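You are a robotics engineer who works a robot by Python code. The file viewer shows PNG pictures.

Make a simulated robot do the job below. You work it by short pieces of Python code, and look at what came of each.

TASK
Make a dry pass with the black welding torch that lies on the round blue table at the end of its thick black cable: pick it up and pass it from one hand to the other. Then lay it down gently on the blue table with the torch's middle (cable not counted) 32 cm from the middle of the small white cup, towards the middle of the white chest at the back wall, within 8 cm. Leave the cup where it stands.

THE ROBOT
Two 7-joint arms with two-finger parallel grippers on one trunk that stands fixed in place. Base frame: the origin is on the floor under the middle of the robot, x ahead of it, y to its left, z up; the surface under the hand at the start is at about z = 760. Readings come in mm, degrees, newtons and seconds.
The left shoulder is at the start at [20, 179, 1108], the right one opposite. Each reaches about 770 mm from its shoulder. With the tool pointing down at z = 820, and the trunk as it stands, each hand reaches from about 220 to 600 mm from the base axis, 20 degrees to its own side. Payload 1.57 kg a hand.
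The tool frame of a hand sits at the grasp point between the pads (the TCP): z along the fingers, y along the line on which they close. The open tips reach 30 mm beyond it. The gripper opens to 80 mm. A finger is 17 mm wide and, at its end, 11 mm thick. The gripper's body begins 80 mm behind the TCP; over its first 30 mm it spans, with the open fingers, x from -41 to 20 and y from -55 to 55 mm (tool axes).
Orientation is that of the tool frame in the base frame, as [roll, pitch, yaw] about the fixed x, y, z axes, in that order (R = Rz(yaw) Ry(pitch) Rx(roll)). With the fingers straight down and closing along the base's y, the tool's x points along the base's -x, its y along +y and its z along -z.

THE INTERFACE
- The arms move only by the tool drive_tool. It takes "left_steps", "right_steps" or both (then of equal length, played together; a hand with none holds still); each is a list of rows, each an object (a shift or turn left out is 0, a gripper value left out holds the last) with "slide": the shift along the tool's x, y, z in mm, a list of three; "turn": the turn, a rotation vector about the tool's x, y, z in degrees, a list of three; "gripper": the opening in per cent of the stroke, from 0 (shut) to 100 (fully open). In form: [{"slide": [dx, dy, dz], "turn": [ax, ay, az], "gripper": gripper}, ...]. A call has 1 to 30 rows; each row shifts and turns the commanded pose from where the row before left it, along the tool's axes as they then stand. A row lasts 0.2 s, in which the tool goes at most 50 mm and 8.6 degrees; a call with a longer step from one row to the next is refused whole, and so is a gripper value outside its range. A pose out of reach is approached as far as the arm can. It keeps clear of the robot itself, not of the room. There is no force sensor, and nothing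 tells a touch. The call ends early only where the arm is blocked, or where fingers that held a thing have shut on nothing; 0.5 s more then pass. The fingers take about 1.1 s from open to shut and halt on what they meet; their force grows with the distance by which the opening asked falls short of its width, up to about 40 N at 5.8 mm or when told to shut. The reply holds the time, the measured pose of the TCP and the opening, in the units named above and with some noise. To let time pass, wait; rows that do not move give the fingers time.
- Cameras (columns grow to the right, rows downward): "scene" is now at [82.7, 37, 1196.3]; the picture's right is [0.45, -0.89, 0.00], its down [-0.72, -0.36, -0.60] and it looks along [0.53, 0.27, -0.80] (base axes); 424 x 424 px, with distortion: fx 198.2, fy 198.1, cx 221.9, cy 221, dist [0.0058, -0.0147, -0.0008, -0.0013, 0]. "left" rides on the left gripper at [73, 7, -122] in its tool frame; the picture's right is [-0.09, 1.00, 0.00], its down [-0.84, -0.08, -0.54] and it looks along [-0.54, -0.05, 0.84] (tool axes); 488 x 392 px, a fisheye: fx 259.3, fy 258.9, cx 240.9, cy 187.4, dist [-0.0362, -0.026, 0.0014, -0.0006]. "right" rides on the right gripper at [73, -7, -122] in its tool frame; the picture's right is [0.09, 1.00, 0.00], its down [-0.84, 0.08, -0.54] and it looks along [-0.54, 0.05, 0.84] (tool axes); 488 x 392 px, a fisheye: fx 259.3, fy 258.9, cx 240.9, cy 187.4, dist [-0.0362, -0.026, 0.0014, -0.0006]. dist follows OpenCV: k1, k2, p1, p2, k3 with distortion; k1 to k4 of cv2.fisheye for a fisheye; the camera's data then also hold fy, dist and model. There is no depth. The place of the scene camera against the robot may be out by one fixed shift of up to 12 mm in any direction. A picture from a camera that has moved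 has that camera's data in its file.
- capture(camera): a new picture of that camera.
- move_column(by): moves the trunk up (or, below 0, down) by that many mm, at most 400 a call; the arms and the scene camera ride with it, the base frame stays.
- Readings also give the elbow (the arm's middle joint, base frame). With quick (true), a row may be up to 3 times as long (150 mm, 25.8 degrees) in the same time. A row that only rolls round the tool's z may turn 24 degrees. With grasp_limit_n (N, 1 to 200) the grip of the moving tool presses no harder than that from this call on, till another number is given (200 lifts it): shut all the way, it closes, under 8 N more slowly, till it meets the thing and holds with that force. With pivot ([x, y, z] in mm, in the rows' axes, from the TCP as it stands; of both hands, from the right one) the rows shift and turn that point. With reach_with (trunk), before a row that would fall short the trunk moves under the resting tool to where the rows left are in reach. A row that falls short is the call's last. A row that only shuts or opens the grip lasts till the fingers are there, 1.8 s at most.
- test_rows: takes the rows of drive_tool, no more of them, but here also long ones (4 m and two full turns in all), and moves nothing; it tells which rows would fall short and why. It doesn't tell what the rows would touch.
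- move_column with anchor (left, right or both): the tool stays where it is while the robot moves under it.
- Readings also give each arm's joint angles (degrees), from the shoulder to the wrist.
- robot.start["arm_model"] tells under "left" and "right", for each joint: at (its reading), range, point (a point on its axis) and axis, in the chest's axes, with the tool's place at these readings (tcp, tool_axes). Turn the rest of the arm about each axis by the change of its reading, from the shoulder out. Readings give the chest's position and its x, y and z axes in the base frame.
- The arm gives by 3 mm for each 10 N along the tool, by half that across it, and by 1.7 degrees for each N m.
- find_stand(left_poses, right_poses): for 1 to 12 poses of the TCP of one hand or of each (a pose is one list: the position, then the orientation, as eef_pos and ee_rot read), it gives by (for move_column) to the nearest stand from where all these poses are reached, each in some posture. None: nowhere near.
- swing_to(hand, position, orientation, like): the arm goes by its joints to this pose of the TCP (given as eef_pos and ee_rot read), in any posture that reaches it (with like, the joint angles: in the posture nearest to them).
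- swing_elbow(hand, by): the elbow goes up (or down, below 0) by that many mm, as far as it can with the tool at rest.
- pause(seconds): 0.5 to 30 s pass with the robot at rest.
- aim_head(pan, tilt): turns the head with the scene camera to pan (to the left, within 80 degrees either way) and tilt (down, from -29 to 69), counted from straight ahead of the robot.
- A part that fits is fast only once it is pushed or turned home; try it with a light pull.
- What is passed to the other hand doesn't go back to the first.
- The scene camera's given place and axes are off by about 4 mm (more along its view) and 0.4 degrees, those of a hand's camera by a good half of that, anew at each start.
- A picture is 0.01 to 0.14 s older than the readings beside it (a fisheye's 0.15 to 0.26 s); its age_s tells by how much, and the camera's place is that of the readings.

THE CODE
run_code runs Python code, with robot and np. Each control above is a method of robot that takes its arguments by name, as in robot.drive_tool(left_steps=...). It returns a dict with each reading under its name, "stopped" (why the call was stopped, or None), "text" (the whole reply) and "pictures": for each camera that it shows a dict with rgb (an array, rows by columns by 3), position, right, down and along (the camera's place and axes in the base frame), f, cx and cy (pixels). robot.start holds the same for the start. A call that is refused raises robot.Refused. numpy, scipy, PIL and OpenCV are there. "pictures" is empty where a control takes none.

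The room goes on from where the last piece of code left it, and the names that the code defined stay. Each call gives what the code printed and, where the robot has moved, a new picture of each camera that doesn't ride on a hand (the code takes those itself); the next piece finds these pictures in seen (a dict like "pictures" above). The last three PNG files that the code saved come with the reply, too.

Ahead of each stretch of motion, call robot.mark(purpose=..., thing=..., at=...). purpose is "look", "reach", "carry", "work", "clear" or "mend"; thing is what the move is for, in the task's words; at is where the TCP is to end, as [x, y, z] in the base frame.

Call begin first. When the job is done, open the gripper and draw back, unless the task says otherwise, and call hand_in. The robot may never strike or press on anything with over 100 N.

Request:
begin()

```text
The code runs in /workdir/runs/start0.
t: 0.0
left_eef_pos: [296.8, 461.7, 1002.6]
left_ee_rot: [180.0, 0.0, -179.8]
left_finger_gap: 79.9
left_joint angles: [29.7, 91.9, -10.9, 98.4, 94.6, -108.3, 8.6]
left_elbow: [41.1, 469.3, 1124.1]
right_eef_pos: [432.8, 8.2, 942.6]
right_ee_rot: [180.0, 0.0, 179.9]
right_finger_gap: 79.6
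right_joint angles: [77.2, 11.0, -62.5, 83.8, 73.5, -112.8, 66.3]
right_elbow: [306.7, -208.4, 1056.3]
trunk travel left (down, up): [-161.0, 409.0]
chest position: [0.5, -0.4, 1107.9]
chest axes: [[1.0, 0.0, 0.0], [0.0, 1.0, 0.0], [0.0, 0.0, 1.0]]
head pan, tilt: [27.0, 53.4]
at 0 s; pictures: scene
```

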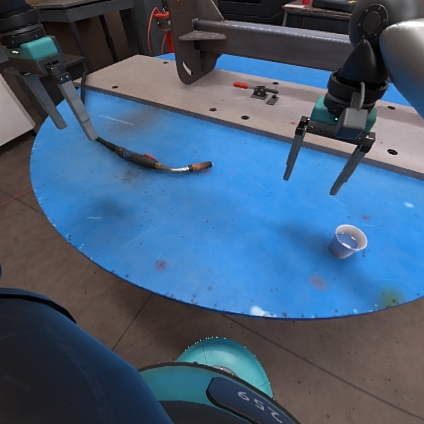

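```python
from PIL import Image
import cv2, json
print(robot.start.keys())
print(robot.start['arm_model'])
def save(p,name,s=2):
    im=Image.fromarray(p['rgb']); im=im.resize((im.width*s,im.height*s),Image.LANCZOS); im.save(name)
P={}
for c in ['scene','left','right']:
    r=robot.capture(camera=c)
    P[c]=r['pictures'][c]
    print({k:v for k,v in P[c].items() if k!='rgb'})
    save(P[c],c+'0.png',3 if c=='scene' else 2)
print([m for m in dir(robot) if not m.startswith('_')])
```

```text
dict_keys(['stopped', 'text', 't', 'left_eef_pos', 'left_ee_rot', 'left_finger_gap', 'left_joint angles', 'left_elbow', 'right_eef_pos', 'right_ee_rot', 'right_finger_gap', 'right_joint angles', 'right_elbow', 'trunk travel left (down, up)', 'chest position', 'chest axes', 'head pan, tilt', 'pictures', 'arm_model'])
{'left': {'at': [29.72, 91.94, -10.89, 98.39, 94.64, -108.33, 8.6], 'range': [[-66.0, 170.0], [-23.0, 147.0], [-147.0, 147.0], [2.0, 144.0], [-164.0, 164.0], [-115.0, 115.0], [-172.0, 172.0]], 'point': [[20.0, 113.2, 0.0], [20.0, 179.2, 0.0], [18.5, 266.5, 2.6], [41.9, 470.4, 17.7], [126.1, 486.4, 47.0], [297.7, 460.9, 104.5], [297.7, 460.9, 49.5]], 'axis': [[0.0, -1.0, 0.0], [0.8685, 0.0, 0.4957], [0.0168, -0.9994, -0.0294], [0.3224, 0.0333, -0.946], [-0.9388, 0.1396, -0.315], [-0.1472, -0.9891, 0.0005], [-0.0004, 0.0006, 1.0]], 'slides': [False, False, False, False, False, False, False], 'tcp': [297.8, 460.8, -105.5], 'tool_axes': [[-1.0, -0.0023, -0.0004], [-0.0023, 1.0, -0.0006], [0.0004, -0.0006, -1.0]]}, 'right': {'at': [77.19, 11.0, -62.47, 83.81, 73.53, -112.79, 66.33], 'range': [[-66.0, 170.0], [-23.0, 147.0], [-147.0, 147.0], [2.0, 144.0], [-164.0, 164.0], [-115.0, 115.0], [-172.0, 172.0]], 'point': [[20.0, -113.2, 0.0], [20.0, -179.2, 0.0], [103.6, -195.9, -19.0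], [306.3, -210.2, -51.7], [364.2, -145.5, -25.8], [431.7, 8.9, 45.0], [431.7, 8.9, -10.0]], 'axis': [[0.0, -1.0, 0.0], [-0.2217, 0.0, -0.9751], [0.9572, -0.1909, -0.2177], [0.1106, -0.4537, 0.8843], [0.3693, 0.8448, 0.3872], [0.9162, -0.4007, 0.0004], [0.0004, -0.0003, -1.0]], 'slides': [False, False, False, False, False, False, False], 'tcp': [431.8, 8.8, -165.0], 'tool_axes': [[-1.0, -0.0008, -0.0004], [-0.0008, 1.0, -0.0003], [0.0004, -0.0003, -1.0]]}}
{'position': array([  82.7,   37. , 1196.3]), 'right': array([ 0.454, -0.891,  0.   ]), 'down': array([-0.7154, -0.3645, -0.5961]), 'along': array([ 0.5311,  0.2706, -0.8029]), 'f': 198.2, 'cx': 221.9, 'cy': 221.0, 'fy': 198.1, 'dist': array([ 0.0058, -0.0147, -0.0008, -0.0013,  0.    ]), 'model': 'radial', 'age_s': 0.103}
{'position': array([ 224.9,  467.2, 1124.4]), 'right': array([ 8.900e-02,  9.961e-01, -3.000e-04]), 'down': array([ 0.8363, -0.0745,  0.5433]), 'along': array([ 0.5411, -0.0486, -0.8395]), 'f': 259.3, 'cx': 240.9, 'cy': 187.4, 'fy': 258.9, 'dist': array([-0.0362, -0.026 ,  0.0014, -0.0006]), 'model': 'fisheye', 'age_s': 0.201}
{'position': array([ 360. ,    2.7, 1065.4]), 'right': array([-9.320e-02,  9.957e-01,  7.000e-04]), 'down': array([0.8367, 0.0779, 0.5421]), 'along': array([ 0.5397,  0.051 , -0.8403]), 'f': 259.3, 'cx': 240.9, 'cy': 187.4, 'fy': 258.9, 'dist': array([-0.0362, -0.026 ,  0.0014, -0.0006]), 'model': 'fisheye', 'age_s': 0.185}
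['Refused', 'start']
at 0 s; pictures: scene0.png, left0.png, right0.png
```

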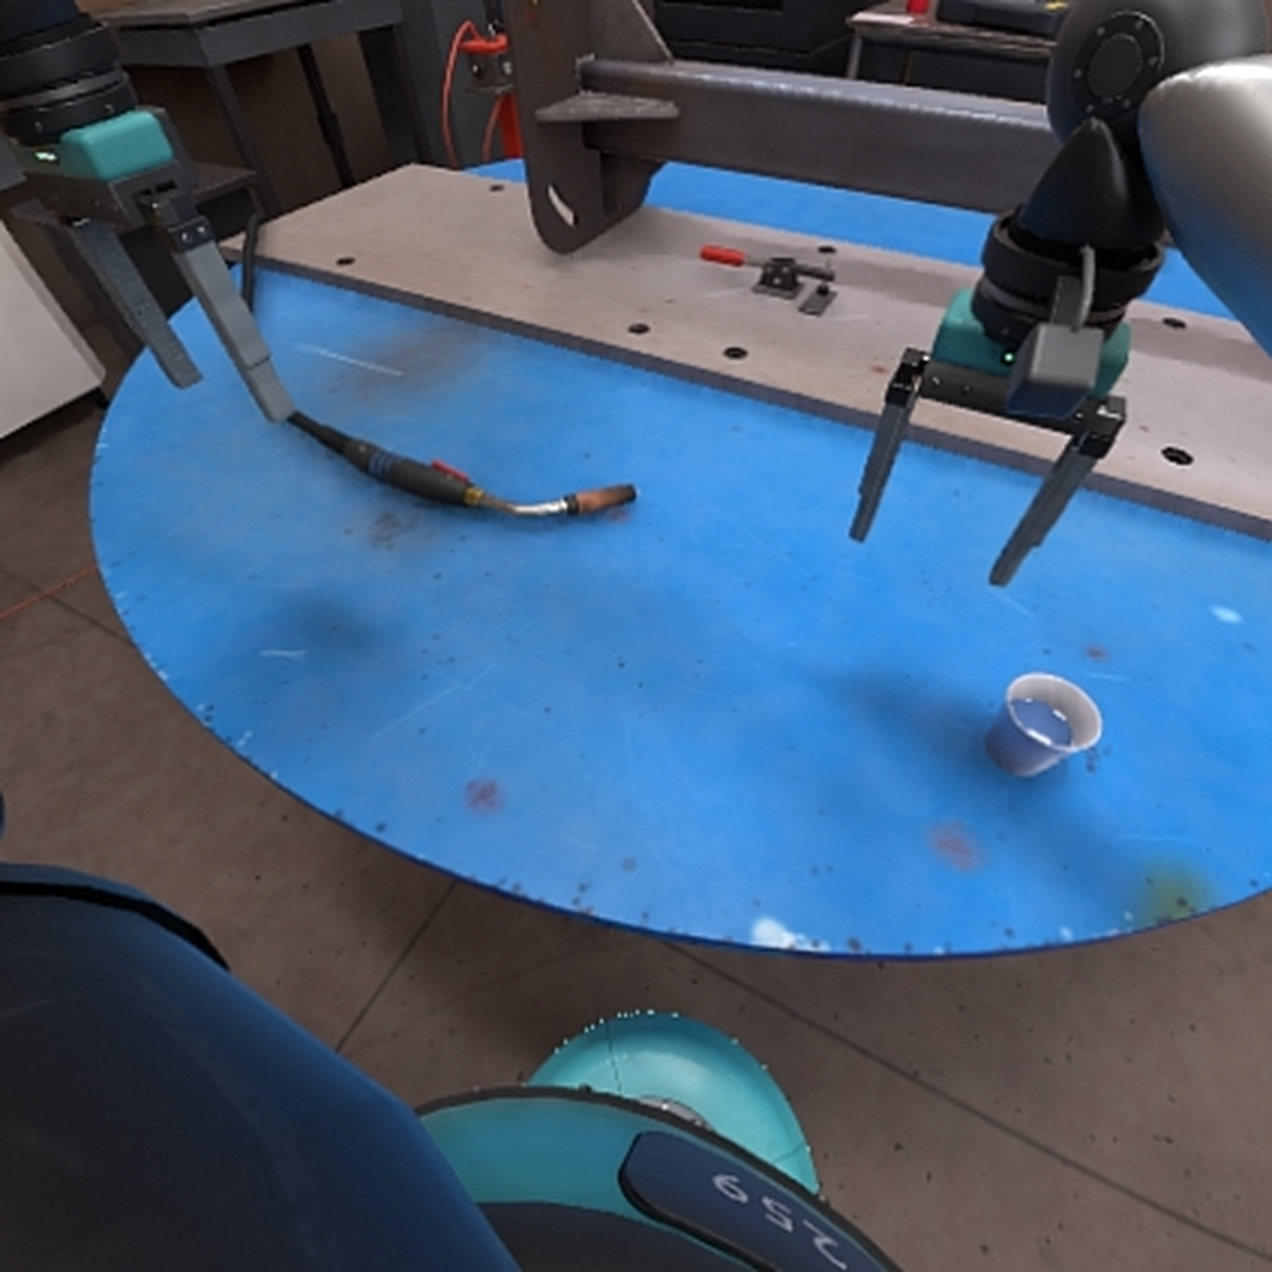

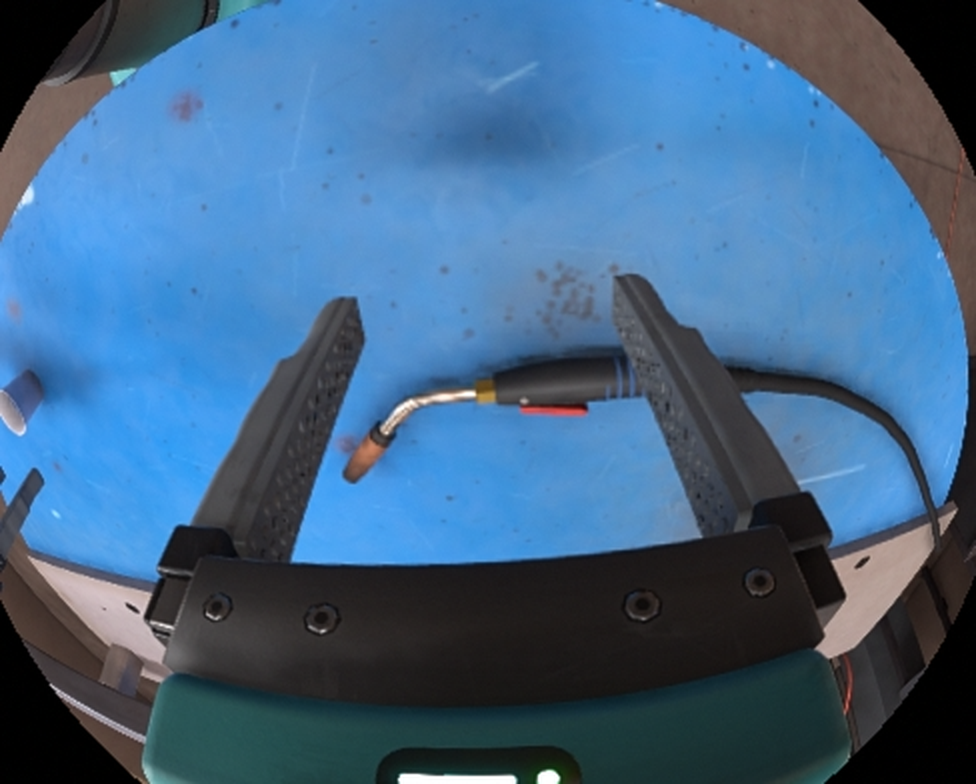

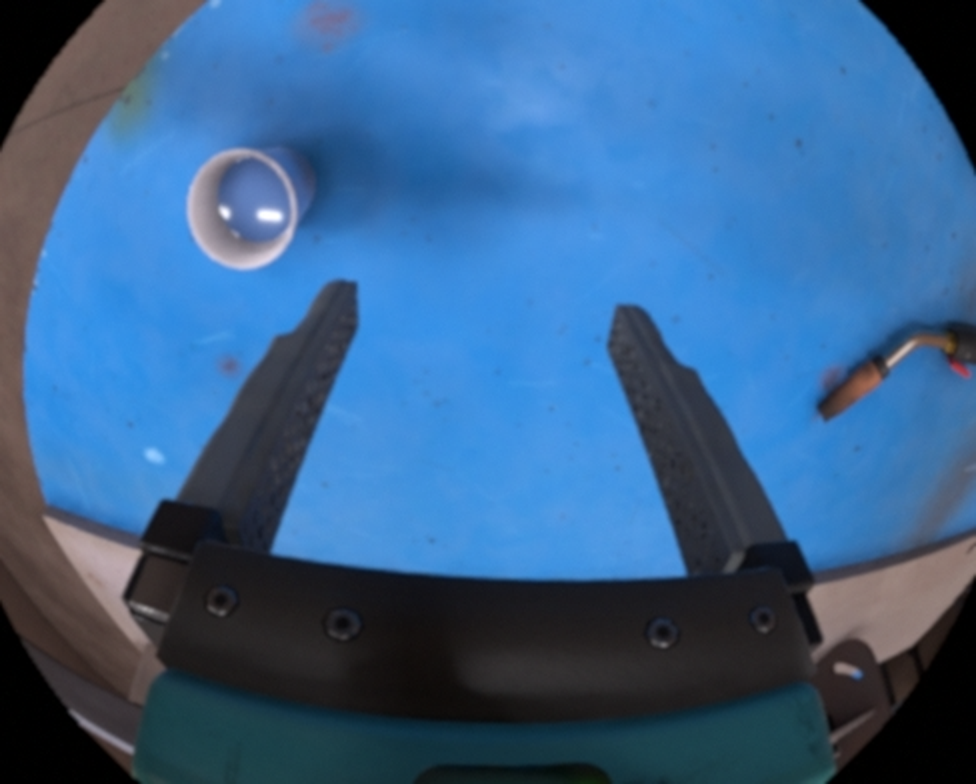

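```python
from scipy.spatial.transform import Rotation as Rot
def K(p): return np.array([[p['f'],0,p['cx']],[0,p['fy'],p['cy']],[0,0,1.]])
def Rc(p): return np.stack([p['right'],p['down'],p['along']],1)
def ray(p,u,v):
    pt=np.array([[[u,v]]],float)
    if p['model']=='fisheye': n=cv2.fisheye.undistortPoints(pt,K(p),np.array(p['dist']))[0,0]
    else: n=cv2.undistortPoints(pt,K(p),np.array(p['dist']))[0,0]
    d=Rc(p)@np.array([n[0],n[1],1.]); return d/np.linalg.norm(d)
def onz(p,u,v,z):
    d=ray(p,u,v); o=np.array(p['position']); return o+d*(z-o[2])/d[2]
def proj(p,X):
    X=np.atleast_2d(np.array(X,float)); c=(X-p['position'])@Rc(p)
    if p['model']=='fisheye': q,_=cv2.fisheye.projectPoints(c[None],np.zeros(3),np.zeros(3),K(p),np.array(p['dist']))
    else: q,_=cv2.projectPoints(c,np.zeros(3),np.zeros(3),K(p),np.array(p['dist']))
    return q.reshape(-1,2)
def tri(obs):
    A=np.zeros((3,3));b=np.zeros(3);L=[]
    for p,u,v in obs:
        d=ray(p,u,v);M=np.eye(3)-np.outer(d,d);A+=M;b+=M@p['position'];L.append((M,p['position']))
    X=np.linalg.solve(A,b); return X,[float(np.linalg.norm(M@(X-o))) for M,o in L]
def crop(p,box,s,name):
    im=Image.fromarray(p['rgb']).crop(box); im=im.resize((im.width*s,im.height*s),Image.BICUBIC); im.save(name)
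np.set_printoptions(precision=1,suppress=True)
S,L,R=P['scene'],P['left'],P['right']
def s(u,v): return (S,(u+.5)/3-.5,(v+.5)/3-.5)
def l(u,v): return (L,(u+.5)/2-.5,(v+.5)/2-.5)
def r_(u,v): return (R,(u+.5)/2-.5,(v+.5)/2-.5)
print('tip',tri([s(634,492),l(351,477),r_(823,413)]))
print('brass',tri([s(474,497),l(486,391),r_(948,342)]))
print('red spot',tri([s(484,795),l(186,105)]))
print('red spot2',tri([s(955,845),r_(328,20)]))
print('red spot3',tri([s(1097,653),r_(229,366)]))
print('white spot',tri([s(1226,614),r_(154,456)]))
print('cup rim',tri([s(1053,713),r_(243,208)]))
crop(L,(160,150,488,290),4,'a.png')
crop(S,(60,50,230,190),7,'b.png')
```

```text
tip (array([553.5, 313.6, 779. ]), [3.8915048177009415, 2.109587498223785, 3.116645876006356])
brass (array([457.6, 452.2, 789. ]), [6.471827772672166, 3.192457376664572, 4.999850841240543])
red spot (array([191.5, 248. , 770.1]), [1.9658932883282931, 1.9658932883283502])
red spot2 (array([320.4, -87.8, 758.4]), [2.981363264008516, 2.9813632640085226])
red spot3 (array([ 562.3, -167.6,  763.2]), [2.07836781893715, 2.078367818937175])
white spot (array([ 669. , -276.2,  766.4]), [1.4753414757424557, 1.4753414757424734])
cup rim (array([ 427.2, -116.8,  814.6]), [1.398922886576667, 1.398922886576629])
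at 0 s; pictures: a.png, b.png
```

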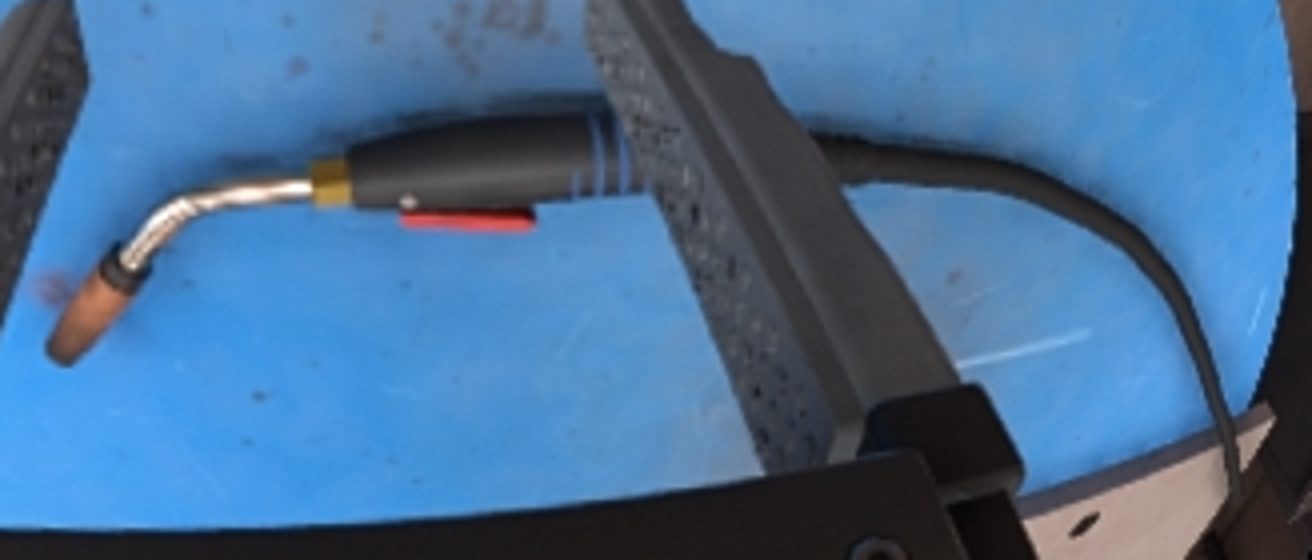

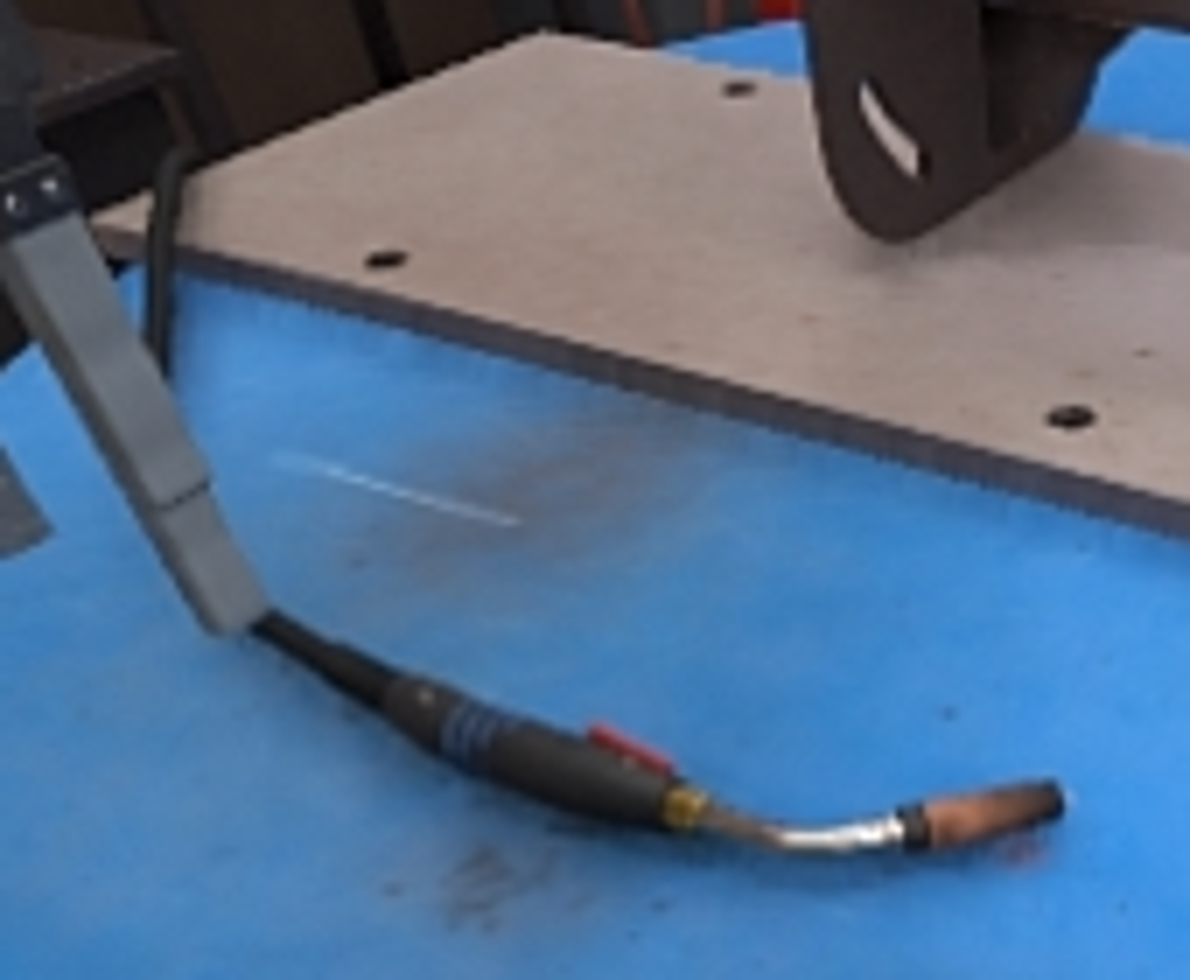

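```python
robot.mark(purpose='look',thing='white chest at the back wall',at=[296.8,461.7,1002.6])
r=robot.aim_head(pan=55,tilt=22)
print(r['text'])
S1=robot.capture(camera='scene')['pictures']['scene']
save(S1,'s1.png',3)
print({k:v for k,v in S1.items() if k!='rgb'})
```

```text
t: 1.4
left_eef_pos: [296.8, 461.7, 1002.6]
left_ee_rot: [180.0, 0.0, -179.8]
left_finger_gap: 79.9
left_joint angles: [29.7, 91.9, -10.9, 98.4, 94.6, -108.3, 8.6]
left_elbow: [41.1, 469.3, 1124.1]
right_eef_pos: [432.8, 8.2, 942.6]
right_ee_rot: [180.0, 0.0, 179.9]
right_finger_gap: 79.6
right_joint angles: [77.2, 11.0, -62.5, 83.8, 73.5, -112.8, 66.3]
right_elbow: [306.7, -208.4, 1056.3]
trunk travel left (down, up): [-161.0, 409.0]
chest position: [0.5, -0.4, 1107.9]
chest axes: [[1.0, 0.0, 0.0], [0.0, 1.0, 0.0], [0.0, 0.0, 1.0]]
head pan, tilt: [55.0, 22.1]
{'position': array([  70.3,   86. , 1248.7]), 'right': array([ 0.8, -0.6,  0. ]), 'down': array([-0.2, -0.3, -0.9]), 'along': array([ 0.5,  0.8, -0.4]), 'f': 198.2, 'cx': 221.9, 'cy': 221.0, 'fy': 198.1, 'dist': array([ 0., -0., -0., -0.,  0.]), 'model': 'radial', 'age_s': 0.106}
at 1 s; pictures: scene, s1.png
```

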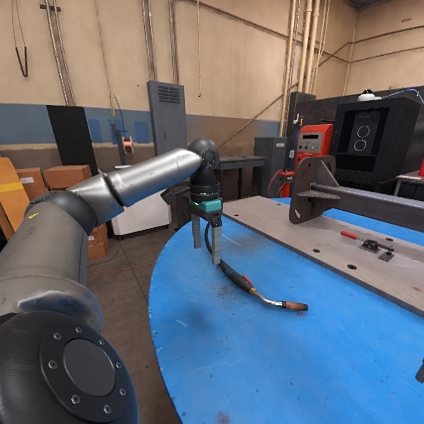

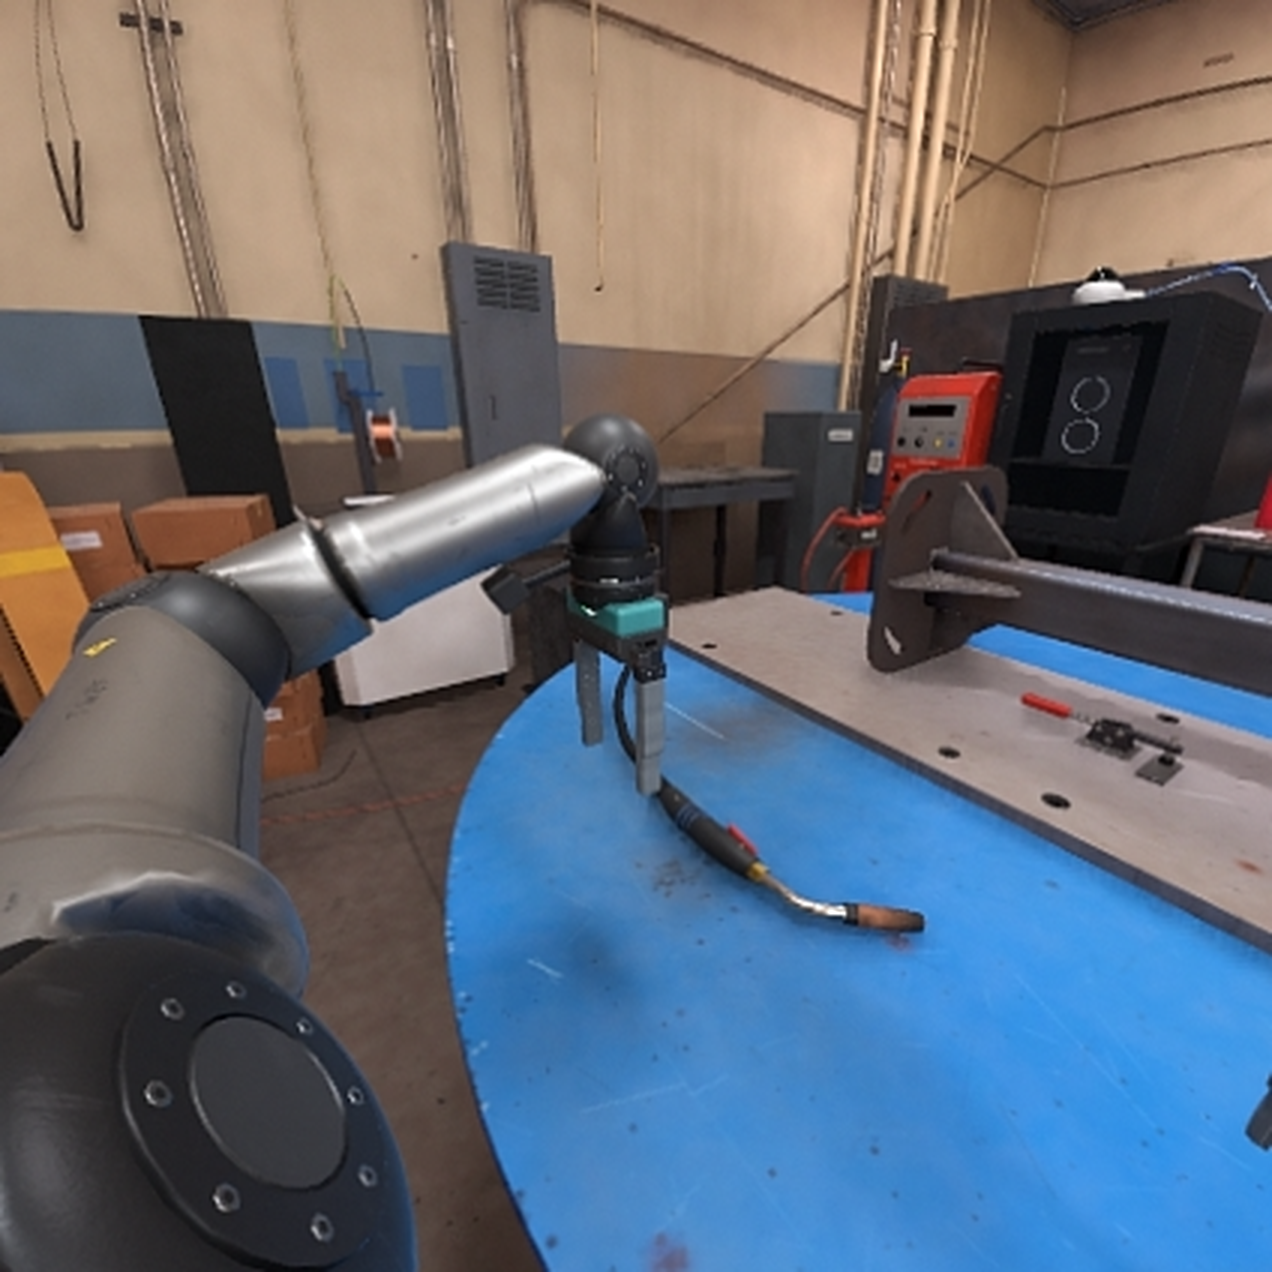

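```python
def s1(u,v): return (S1,(u+.5)/3-.5,(v+.5)/3-.5)
for uv in [(362,718),(502,686)]: print('foot',onz(*s1(*uv),0))
for uv in [(345,705),(514,669)]: print('corner',onz(*s1(*uv),60))
print(onz(*s(103,405),0), onz(*s(103,385),60))
print('tip',tri([s(634,492),l(351,477),r_(823,413),s1(924,922)]))
print('brass',tri([s(474,497),l(486,391),r_(948,342),s1(758,872)]))
crop(S1,(90,140,220,260),9,'a.png')
crop(S1,(190,200,320,330),9,'b.png')
```

```text
foot [ 324.  2864.7    0. ]
foot [ 975.  2843.6    0. ]
corner [ 272.7 2915.1   60. ]
corner [1061.1 2883.7   60. ]
[ 991.8 2867.1    0. ] [1032.9 2859.4   60. ]
tip (array([553. , 313.7, 778.2]), [4.109568570675803, 1.7258818530206137, 3.433988840869209, 2.63366581626876])
brass (array([456.6, 453.5, 788.6]), [5.317801637093248, 4.1888980433579945, 6.182605948873016, 4.285682609135626])
at 1 s; pictures: a.png, b.png
```

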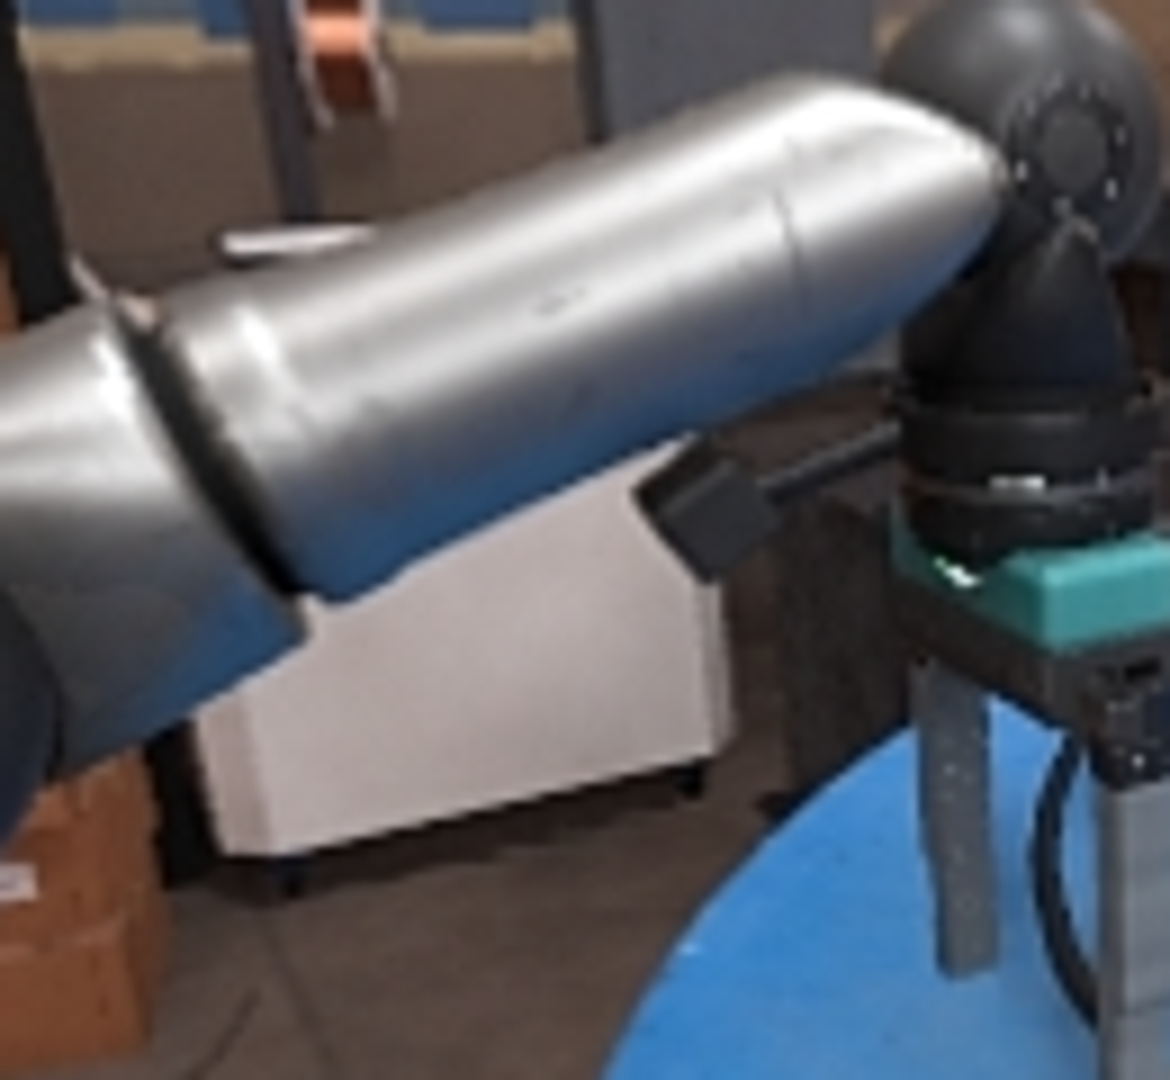

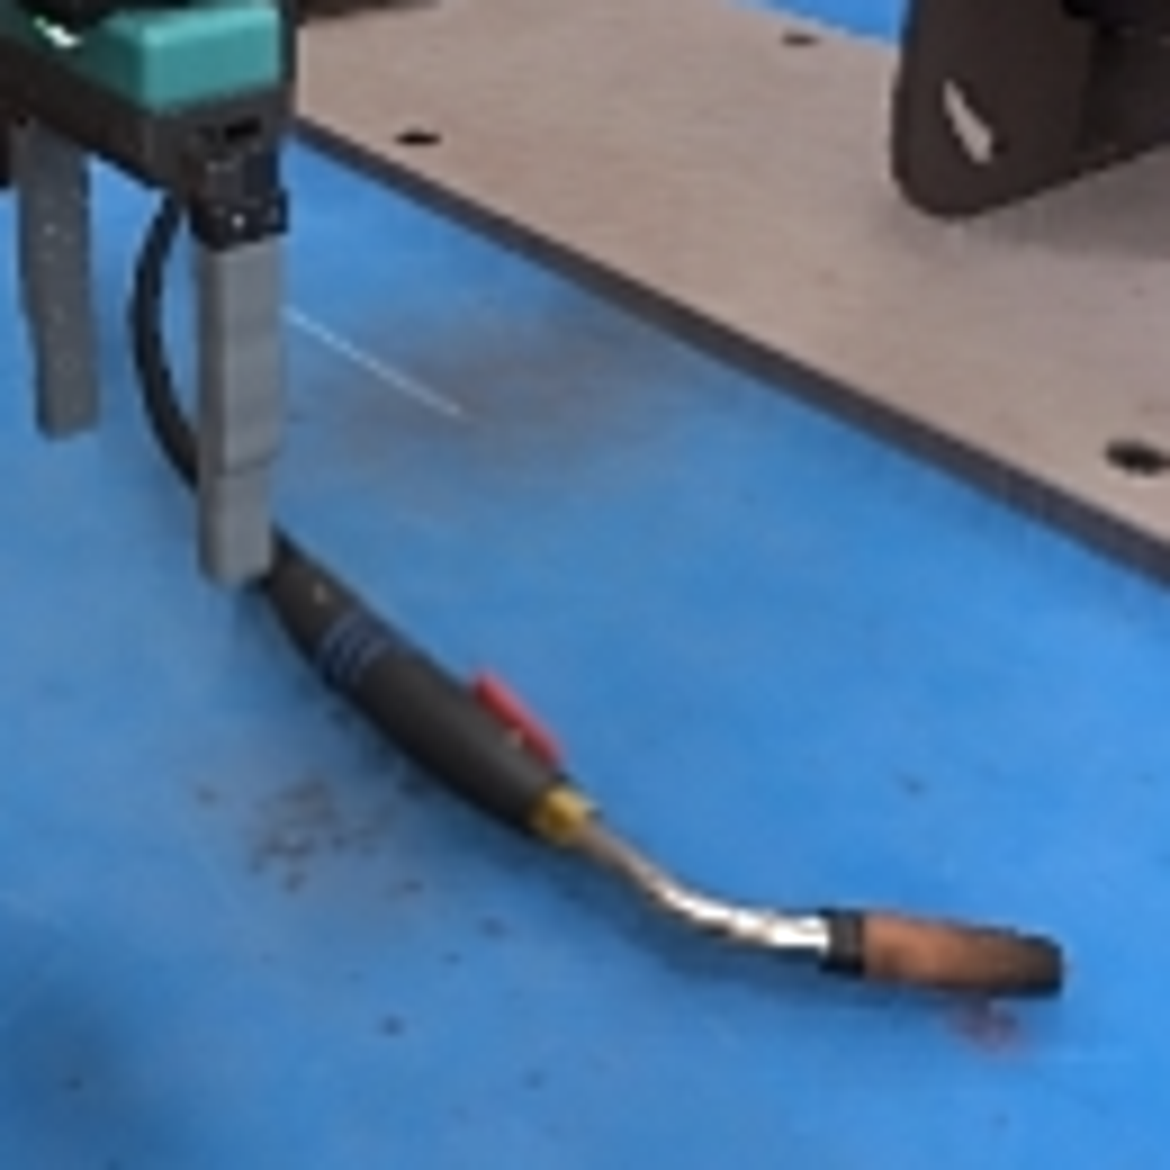

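```python
from PIL import ImageDraw
def topview(p,z,xr,yr,sc,name=None,grid=50):
    xs=np.arange(xr[1],xr[0],-1/sc); ys=np.arange(yr[1],yr[0],-1/sc)
    YY,XX=np.meshgrid(ys,xs)
    Pn=np.stack([XX.ravel(),YY.ravel(),np.full(XX.size,z)],1)
    q=proj(p,Pn).astype(np.float32)
    im=cv2.remap(p['rgb'],q[:,0].reshape(XX.shape),q[:,1].reshape(XX.shape),cv2.INTER_CUBIC)
    im=Image.fromarray(im); d=ImageDraw.Draw(im,'RGBA')
    for x in range(int(np.ceil(xr[0]/grid))*grid,int(xr[1])+1,grid):
        v=(xr[1]-x)*sc; d.line([(0,v),(im.width,v)],fill=(255,255,0,80)); d.text((2,v),str(x),fill=(255,255,255))
    for y in range(int(np.ceil(yr[0]/grid))*grid,int(yr[1])+1,grid):
        u=(yr[1]-y)*sc; d.line([(u,0),(u,im.height)],fill=(255,255,0,80)); d.text((u+2,2),str(y),fill=(255,255,255))
    if name: im.save(name)
    return im
ims=[topview(p,780,(380,620),(260,860),2) for p in (L,S,S1)]
Image.fromarray(np.vstack([np.array(i) for i in ims])).save('a.png')
ims=[topview(p,770,(100,1200),(-300,1400),0.6,grid=100) for p in (L,S)]
Image.fromarray(np.vstack([np.array(i) for i in ims])).save('b.png')
```

```text
at 1 s; pictures: a.png, b.png
```

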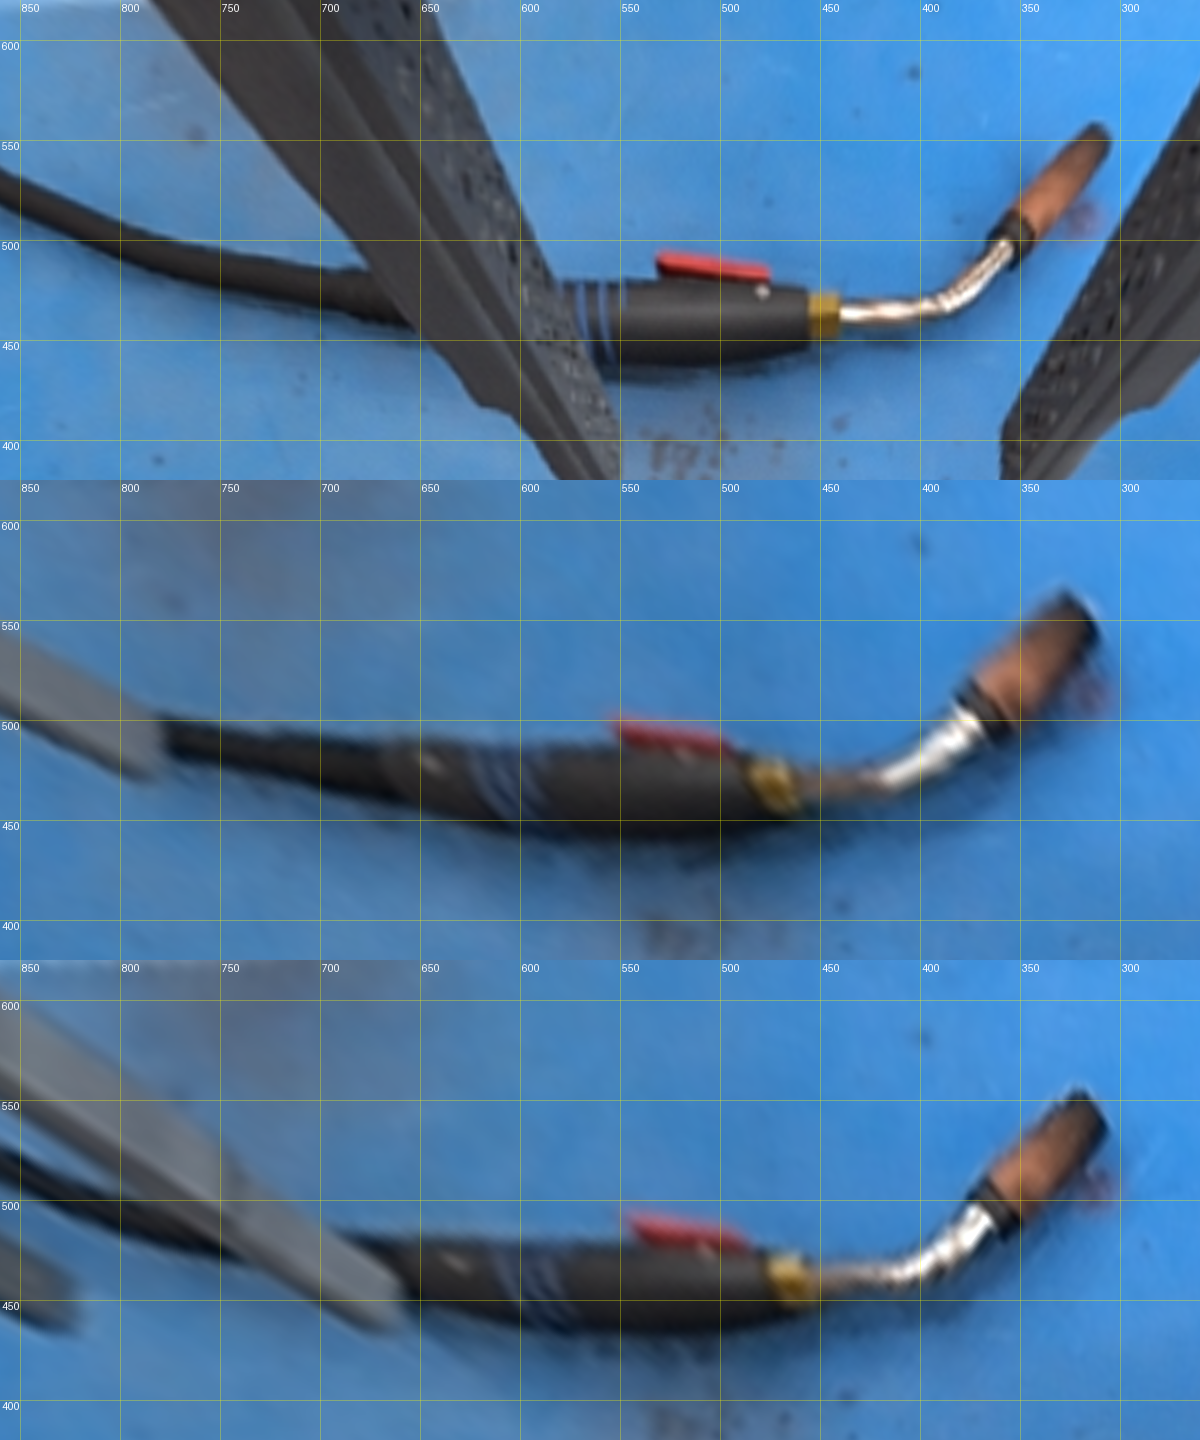

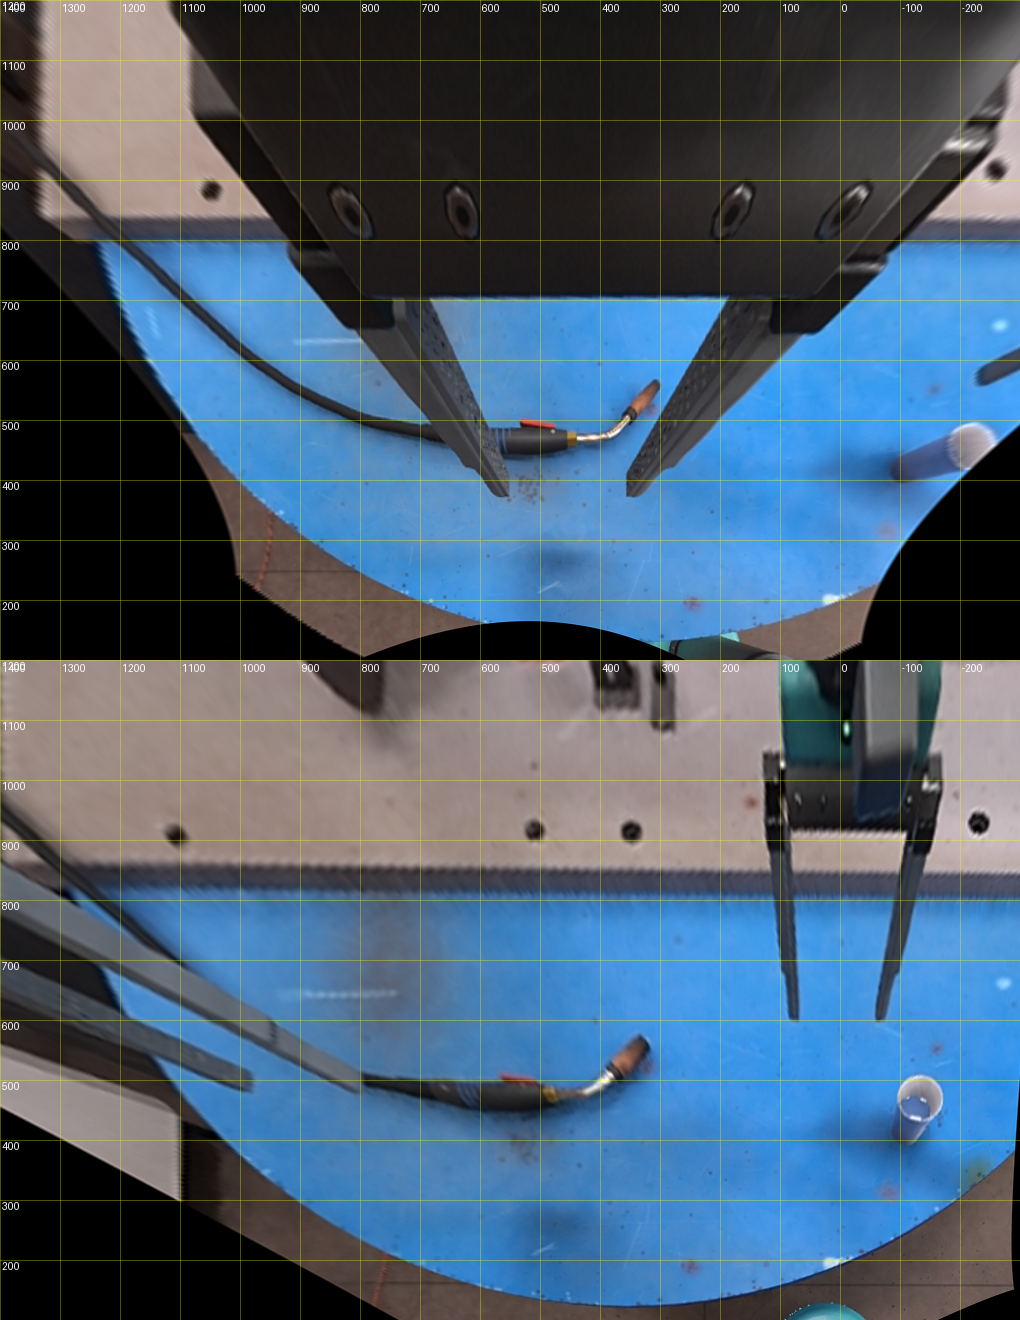

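```python
AM=robot.start['arm_model']
def fk(hand,q,chest=np.array([0.5,-0.4,1107.9]),allp=False):
    m=AM[hand]; Rm=np.eye(3); t=np.zeros(3); pts=[]
    for i in range(7):
        a=np.array(m['axis'][i]);a/=np.linalg.norm(a);p=np.array(m['point'][i])
        pts.append(Rm@p+t+chest)
        Ri=Rot.from_rotvec(a*np.radians(q[i]-m['at'][i])).as_matrix()
        t=Rm@(p-Ri@p)+t; Rm=Rm@Ri
    pos=Rm@np.array(m['tcp'])+t+chest; Ro=Rm@np.array(m['tool_axes']).T
    return (pos,Ro,pts) if allp else (pos,Ro)
def rpy(Rm): return Rot.from_matrix(Rm).as_euler('xyz',degrees=True)
def Rrpy(a): return Rot.from_euler('xyz',a,degrees=True).as_matrix()
def RX(a): return Rot.from_euler('x',a,degrees=True).as_matrix()
def RY(a): return Rot.from_euler('y',a,degrees=True).as_matrix()
def RZ(a): return Rot.from_euler('z',a,degrees=True).as_matrix()
Rp=np.array([[0,1,0],[1,0,0],[0,0,-1.]]).T  # tool x=+y
Rm_=np.array([[0,-1,0],[-1,0,0],[0,0,-1.]]).T # tool x=-y
def Rg(alpha,beta,base=Rp,yaw=0): # alpha: body toward -y ; beta: body toward -x
    return RZ(yaw)@RY(-beta)@RX(alpha)@base
print(Rg(10,0)[:,2]*100,Rg(0,10)[:,2]*100)
for y in (585,595,605):
  for al,be in [(0,12),(0,15),(0,18),(5,10),(5,13),(8,12),(10,10),(15,5),(15,10),(22,0)]:
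    Rr=Rg(al,be); p=np.array([461,y,780])-Rr[:,2]*20
    w=p-210*Rr[:,2]
    r=robot.find_stand(left_poses=[list(p)+list(rpy(Rr))])
    print(y,al,be,round(np.hypot(w[0]-20.5,w[1]-178.8)),round(w[2]),r['text'][:100].replace('\n',' '))
```

```text
[  0.   17.4 -98.5] [ 17.4   0.  -98.5]
585 0 12 565 1005 by: None
585 0 15 557 1002 by: None
585 0 18 549 999 by: None
585 5 10 556 1006 by: None
585 5 13 548 1003 by: None
585 8 12 543 1003 by: None
585 10 10 543 1003 by: None
585 15 5 545 1001 by: None
585 15 10 531 999 by: -100.0
585 22 0 544 993 by: None
595 0 12 572 1005 by: None
595 0 15 564 1002 by: None
595 0 18 557 999 by: None
595 5 10 563 1006 by: None
595 5 13 555 1003 by: None
595 8 12 550 1003 by: None
595 10 10 550 1003 by: None
595 15 5 552 1001 by: None
595 15 10 537 999 by: None
595 22 0 550 993 by: None
605 0 12 580 1005 by: None
605 0 15 572 1002 by: None
605 0 18 564 999 by: None
605 5 10 571 1006 by: None
605 5 13 562 1003 by: None
605 8 12 557 1003 by: None
605 10 10 557 1003 by: None
605 15 5 558 1001 by: None
605 15 10 544 999 by: None
605 22 0 556 993 by: None
at 1 s; pictures: scene
```

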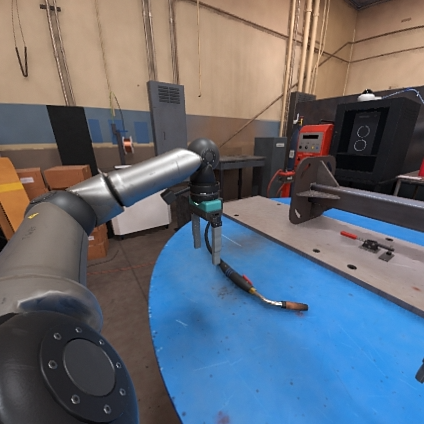

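```python
for e in (2,5,10,15,20,25,30,40):
    q=list(AM['left']['at']);q[3]=e
    p,Ro,pts=fk('left',q,allp=True); print(e,np.linalg.norm(pts[5]-pts[1]))
state=robot.start
def pose(st,h): return np.array(st[h+'_eef_pos'],float),Rrpy(st[h+'_ee_rot'])
def rows_from(p0,R0,poses,grips=None):
    rows=[]
    for i,(p,Rr) in enumerate(poses):
        row={'slide':[float(x) for x in R0.T@(p-p0)],'turn':[float(x) for x in Rot.from_matrix(R0.T@Rr).as_rotvec(degrees=True)]}
        if grips is not None and grips[i] is not None: row['gripper']=float(grips[i])
        rows.append(row);p0,R0=p,Rr
    return rows
def lin(p0,R0,p1,R1,n):
    rv=Rot.from_matrix(R0.T@R1).as_rotvec()
    return [(p0+(p1-p0)*k/n,R0@Rot.from_rotvec(rv*k/n).as_matrix()) for k in range(1,n+1)]
p0,R0=pose(state,'left')
for y,al,be in [(595,15,10),(595,8,12),(595,5,13),(595,10,12),(595,12,12),(585,8,12),(585,5,13),(555,15,0),(555,20,0)]:
    Rr=Rg(al,be); p=np.array([461,y,780+100])-Rr[:,2]*20
    w=p-210*Rr[:,2]
    r=robot.test_rows(left_steps=rows_from(p0,R0,lin(p0,R0,p,Rr,14)))
    print(y,al,be,round(np.hypot(w[0]-20.5,w[1]-178.8)),round(w[2]),r['text'])
```

```text
2 560.896668607743
5 561.9305224179216
10 562.7989084418303
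15 562.5976526742218
20 561.3271400205231
25 558.9898004198957
30 555.5901044615464
40 545.6316771191373
595 15 10 537 1099 every row is in reach
595 8 12 550 1103 every row is in reach
595 5 13 555 1103 every row is in reach
595 10 12 544 1102 every row is in reach
595 12 12 539 1100 every row is in reach
585 8 12 543 1103 every row is in reach
585 5 13 548 1103 every row is in reach
555 15 0 543 1102 every row is in reach
555 20 0 532 1096 every row is in reach
at 1 s; pictures: scene
```

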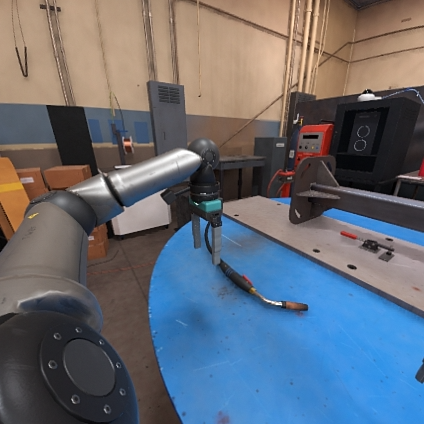

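```python
def planeview(p,o,eu,ev,ur,vr,sc,grid=20):
    us=np.arange(ur[0],ur[1],1/sc); vs=np.arange(vr[0],vr[1],1/sc)
    U,V=np.meshgrid(us,vs)
    Pn=o+U.ravel()[:,None]*np.array(eu)+V.ravel()[:,None]*np.array(ev)
    q=proj(p,Pn).astype(np.float32)
    im=cv2.remap(p['rgb'],q[:,0].reshape(U.shape),q[:,1].reshape(U.shape),cv2.INTER_CUBIC)
    im=(255*(im/255.)**0.65).astype(np.uint8)
    im=Image.fromarray(im); d=ImageDraw.Draw(im,'RGBA')
    for x in range(int(np.ceil(ur[0]/grid))*grid,int(ur[1])+1,grid):
        u=(x-ur[0])*sc; d.line([(u,0),(u,im.height)],fill=(255,255,0,70)); d.text((u+2,2),str(x),fill=(255,255,255))
    for y in range(int(np.ceil(vr[0]/grid))*grid,int(vr[1])+1,grid):
        v=(y-vr[0])*sc; d.line([(0,v),(im.width,v)],fill=(255,255,0,70)); d.text((2,v),str(y),fill=(255,255,255))
    return im
pl,Rl=pose(state,'left'); pr,Rr=pose(state,'right')
a=planeview(S1,pl,Rl[:,0],Rl[:,2],(-100,130),(-280,50),3)
b=planeview(S,pr+Rr[:,0]*73,Rr[:,1],Rr[:,2],(-100,100),(-280,50),3)
Image.fromarray(np.hstack([np.array(a),np.array(b)])).save('a.png')
```

```text
at 1 s; pictures: a.png
```

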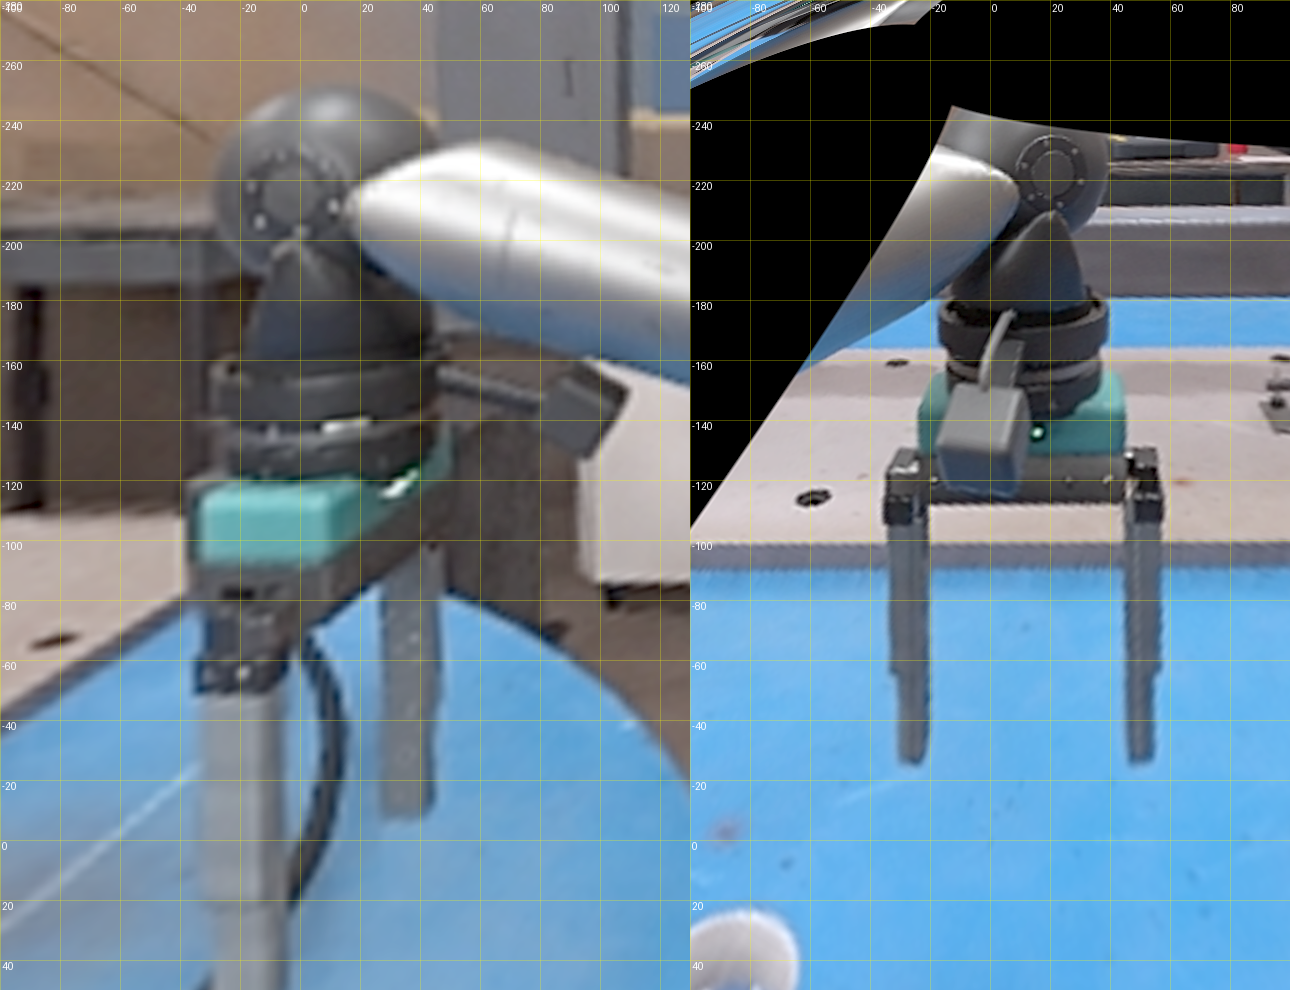

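```python
from scipy import ndimage as ndi
from scipy.optimize import least_squares
def spots(p,th=2.2):
    rgb=p['rgb'].astype(float); g=rgb[...,1]*.5+rgb[...,2]*.5
    blue=(ndi.gaussian_filter(rgb[...,2]-rgb[...,0],1.5)>45)&(ndi.gaussian_filter(rgb[...,2],1.5)>140)
    blue=ndi.binary_erosion(ndi.binary_closing(blue,iterations=2),iterations=5)
    d=ndi.gaussian_filter(g,2.5)-ndi.gaussian_filter(g,0.9)
    m=(d==ndi.maximum_filter(d,5))&(d>th)&blue
    out=[]
    for v,u in zip(*np.nonzero(m)):
        du=.5*(d[v,u-1]-d[v,u+1])/(d[v,u-1]-2*d[v,u]+d[v,u+1]); dv=.5*(d[v-1,u]-d[v+1,u])/(d[v-1,u]-2*d[v,u]+d[v+1,u])
        out.append((u+du,v+dv,d[v,u]))
    return np.array(out)
cams={'S':S,'S1':S1,'L':L,'R':R}
SP={k:spots(p,3.0 if k!='R' else 2.0) for k,p in cams.items()}
im=Image.new('RGB',(1400,800),'white');d=ImageDraw.Draw(im)
col={'S':'red','S1':'orange','L':'blue','R':'green'}
XY={}
for k in cams:
    XY[k]=np.array([onz(cams[k],u,v,760) for u,v,_ in SP[k]]); print(k,len(XY[k]))
    for X,sp in zip(XY[k],SP[k]):
        u,v=1000-X[1],900-X[0];r=1+sp[2]/4; d.ellipse([u-r,v-r,u+r,v+r],outline=col[k])
im.save('a.png')
crop(S,(270,150,360,210),12,'b.png')
crop(S1,(180,225,240,275),14,'c.png')
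```

```text
S 104
S1 65
L 151
R 109
at 1 s; pictures: a.png, b.png, c.png
```

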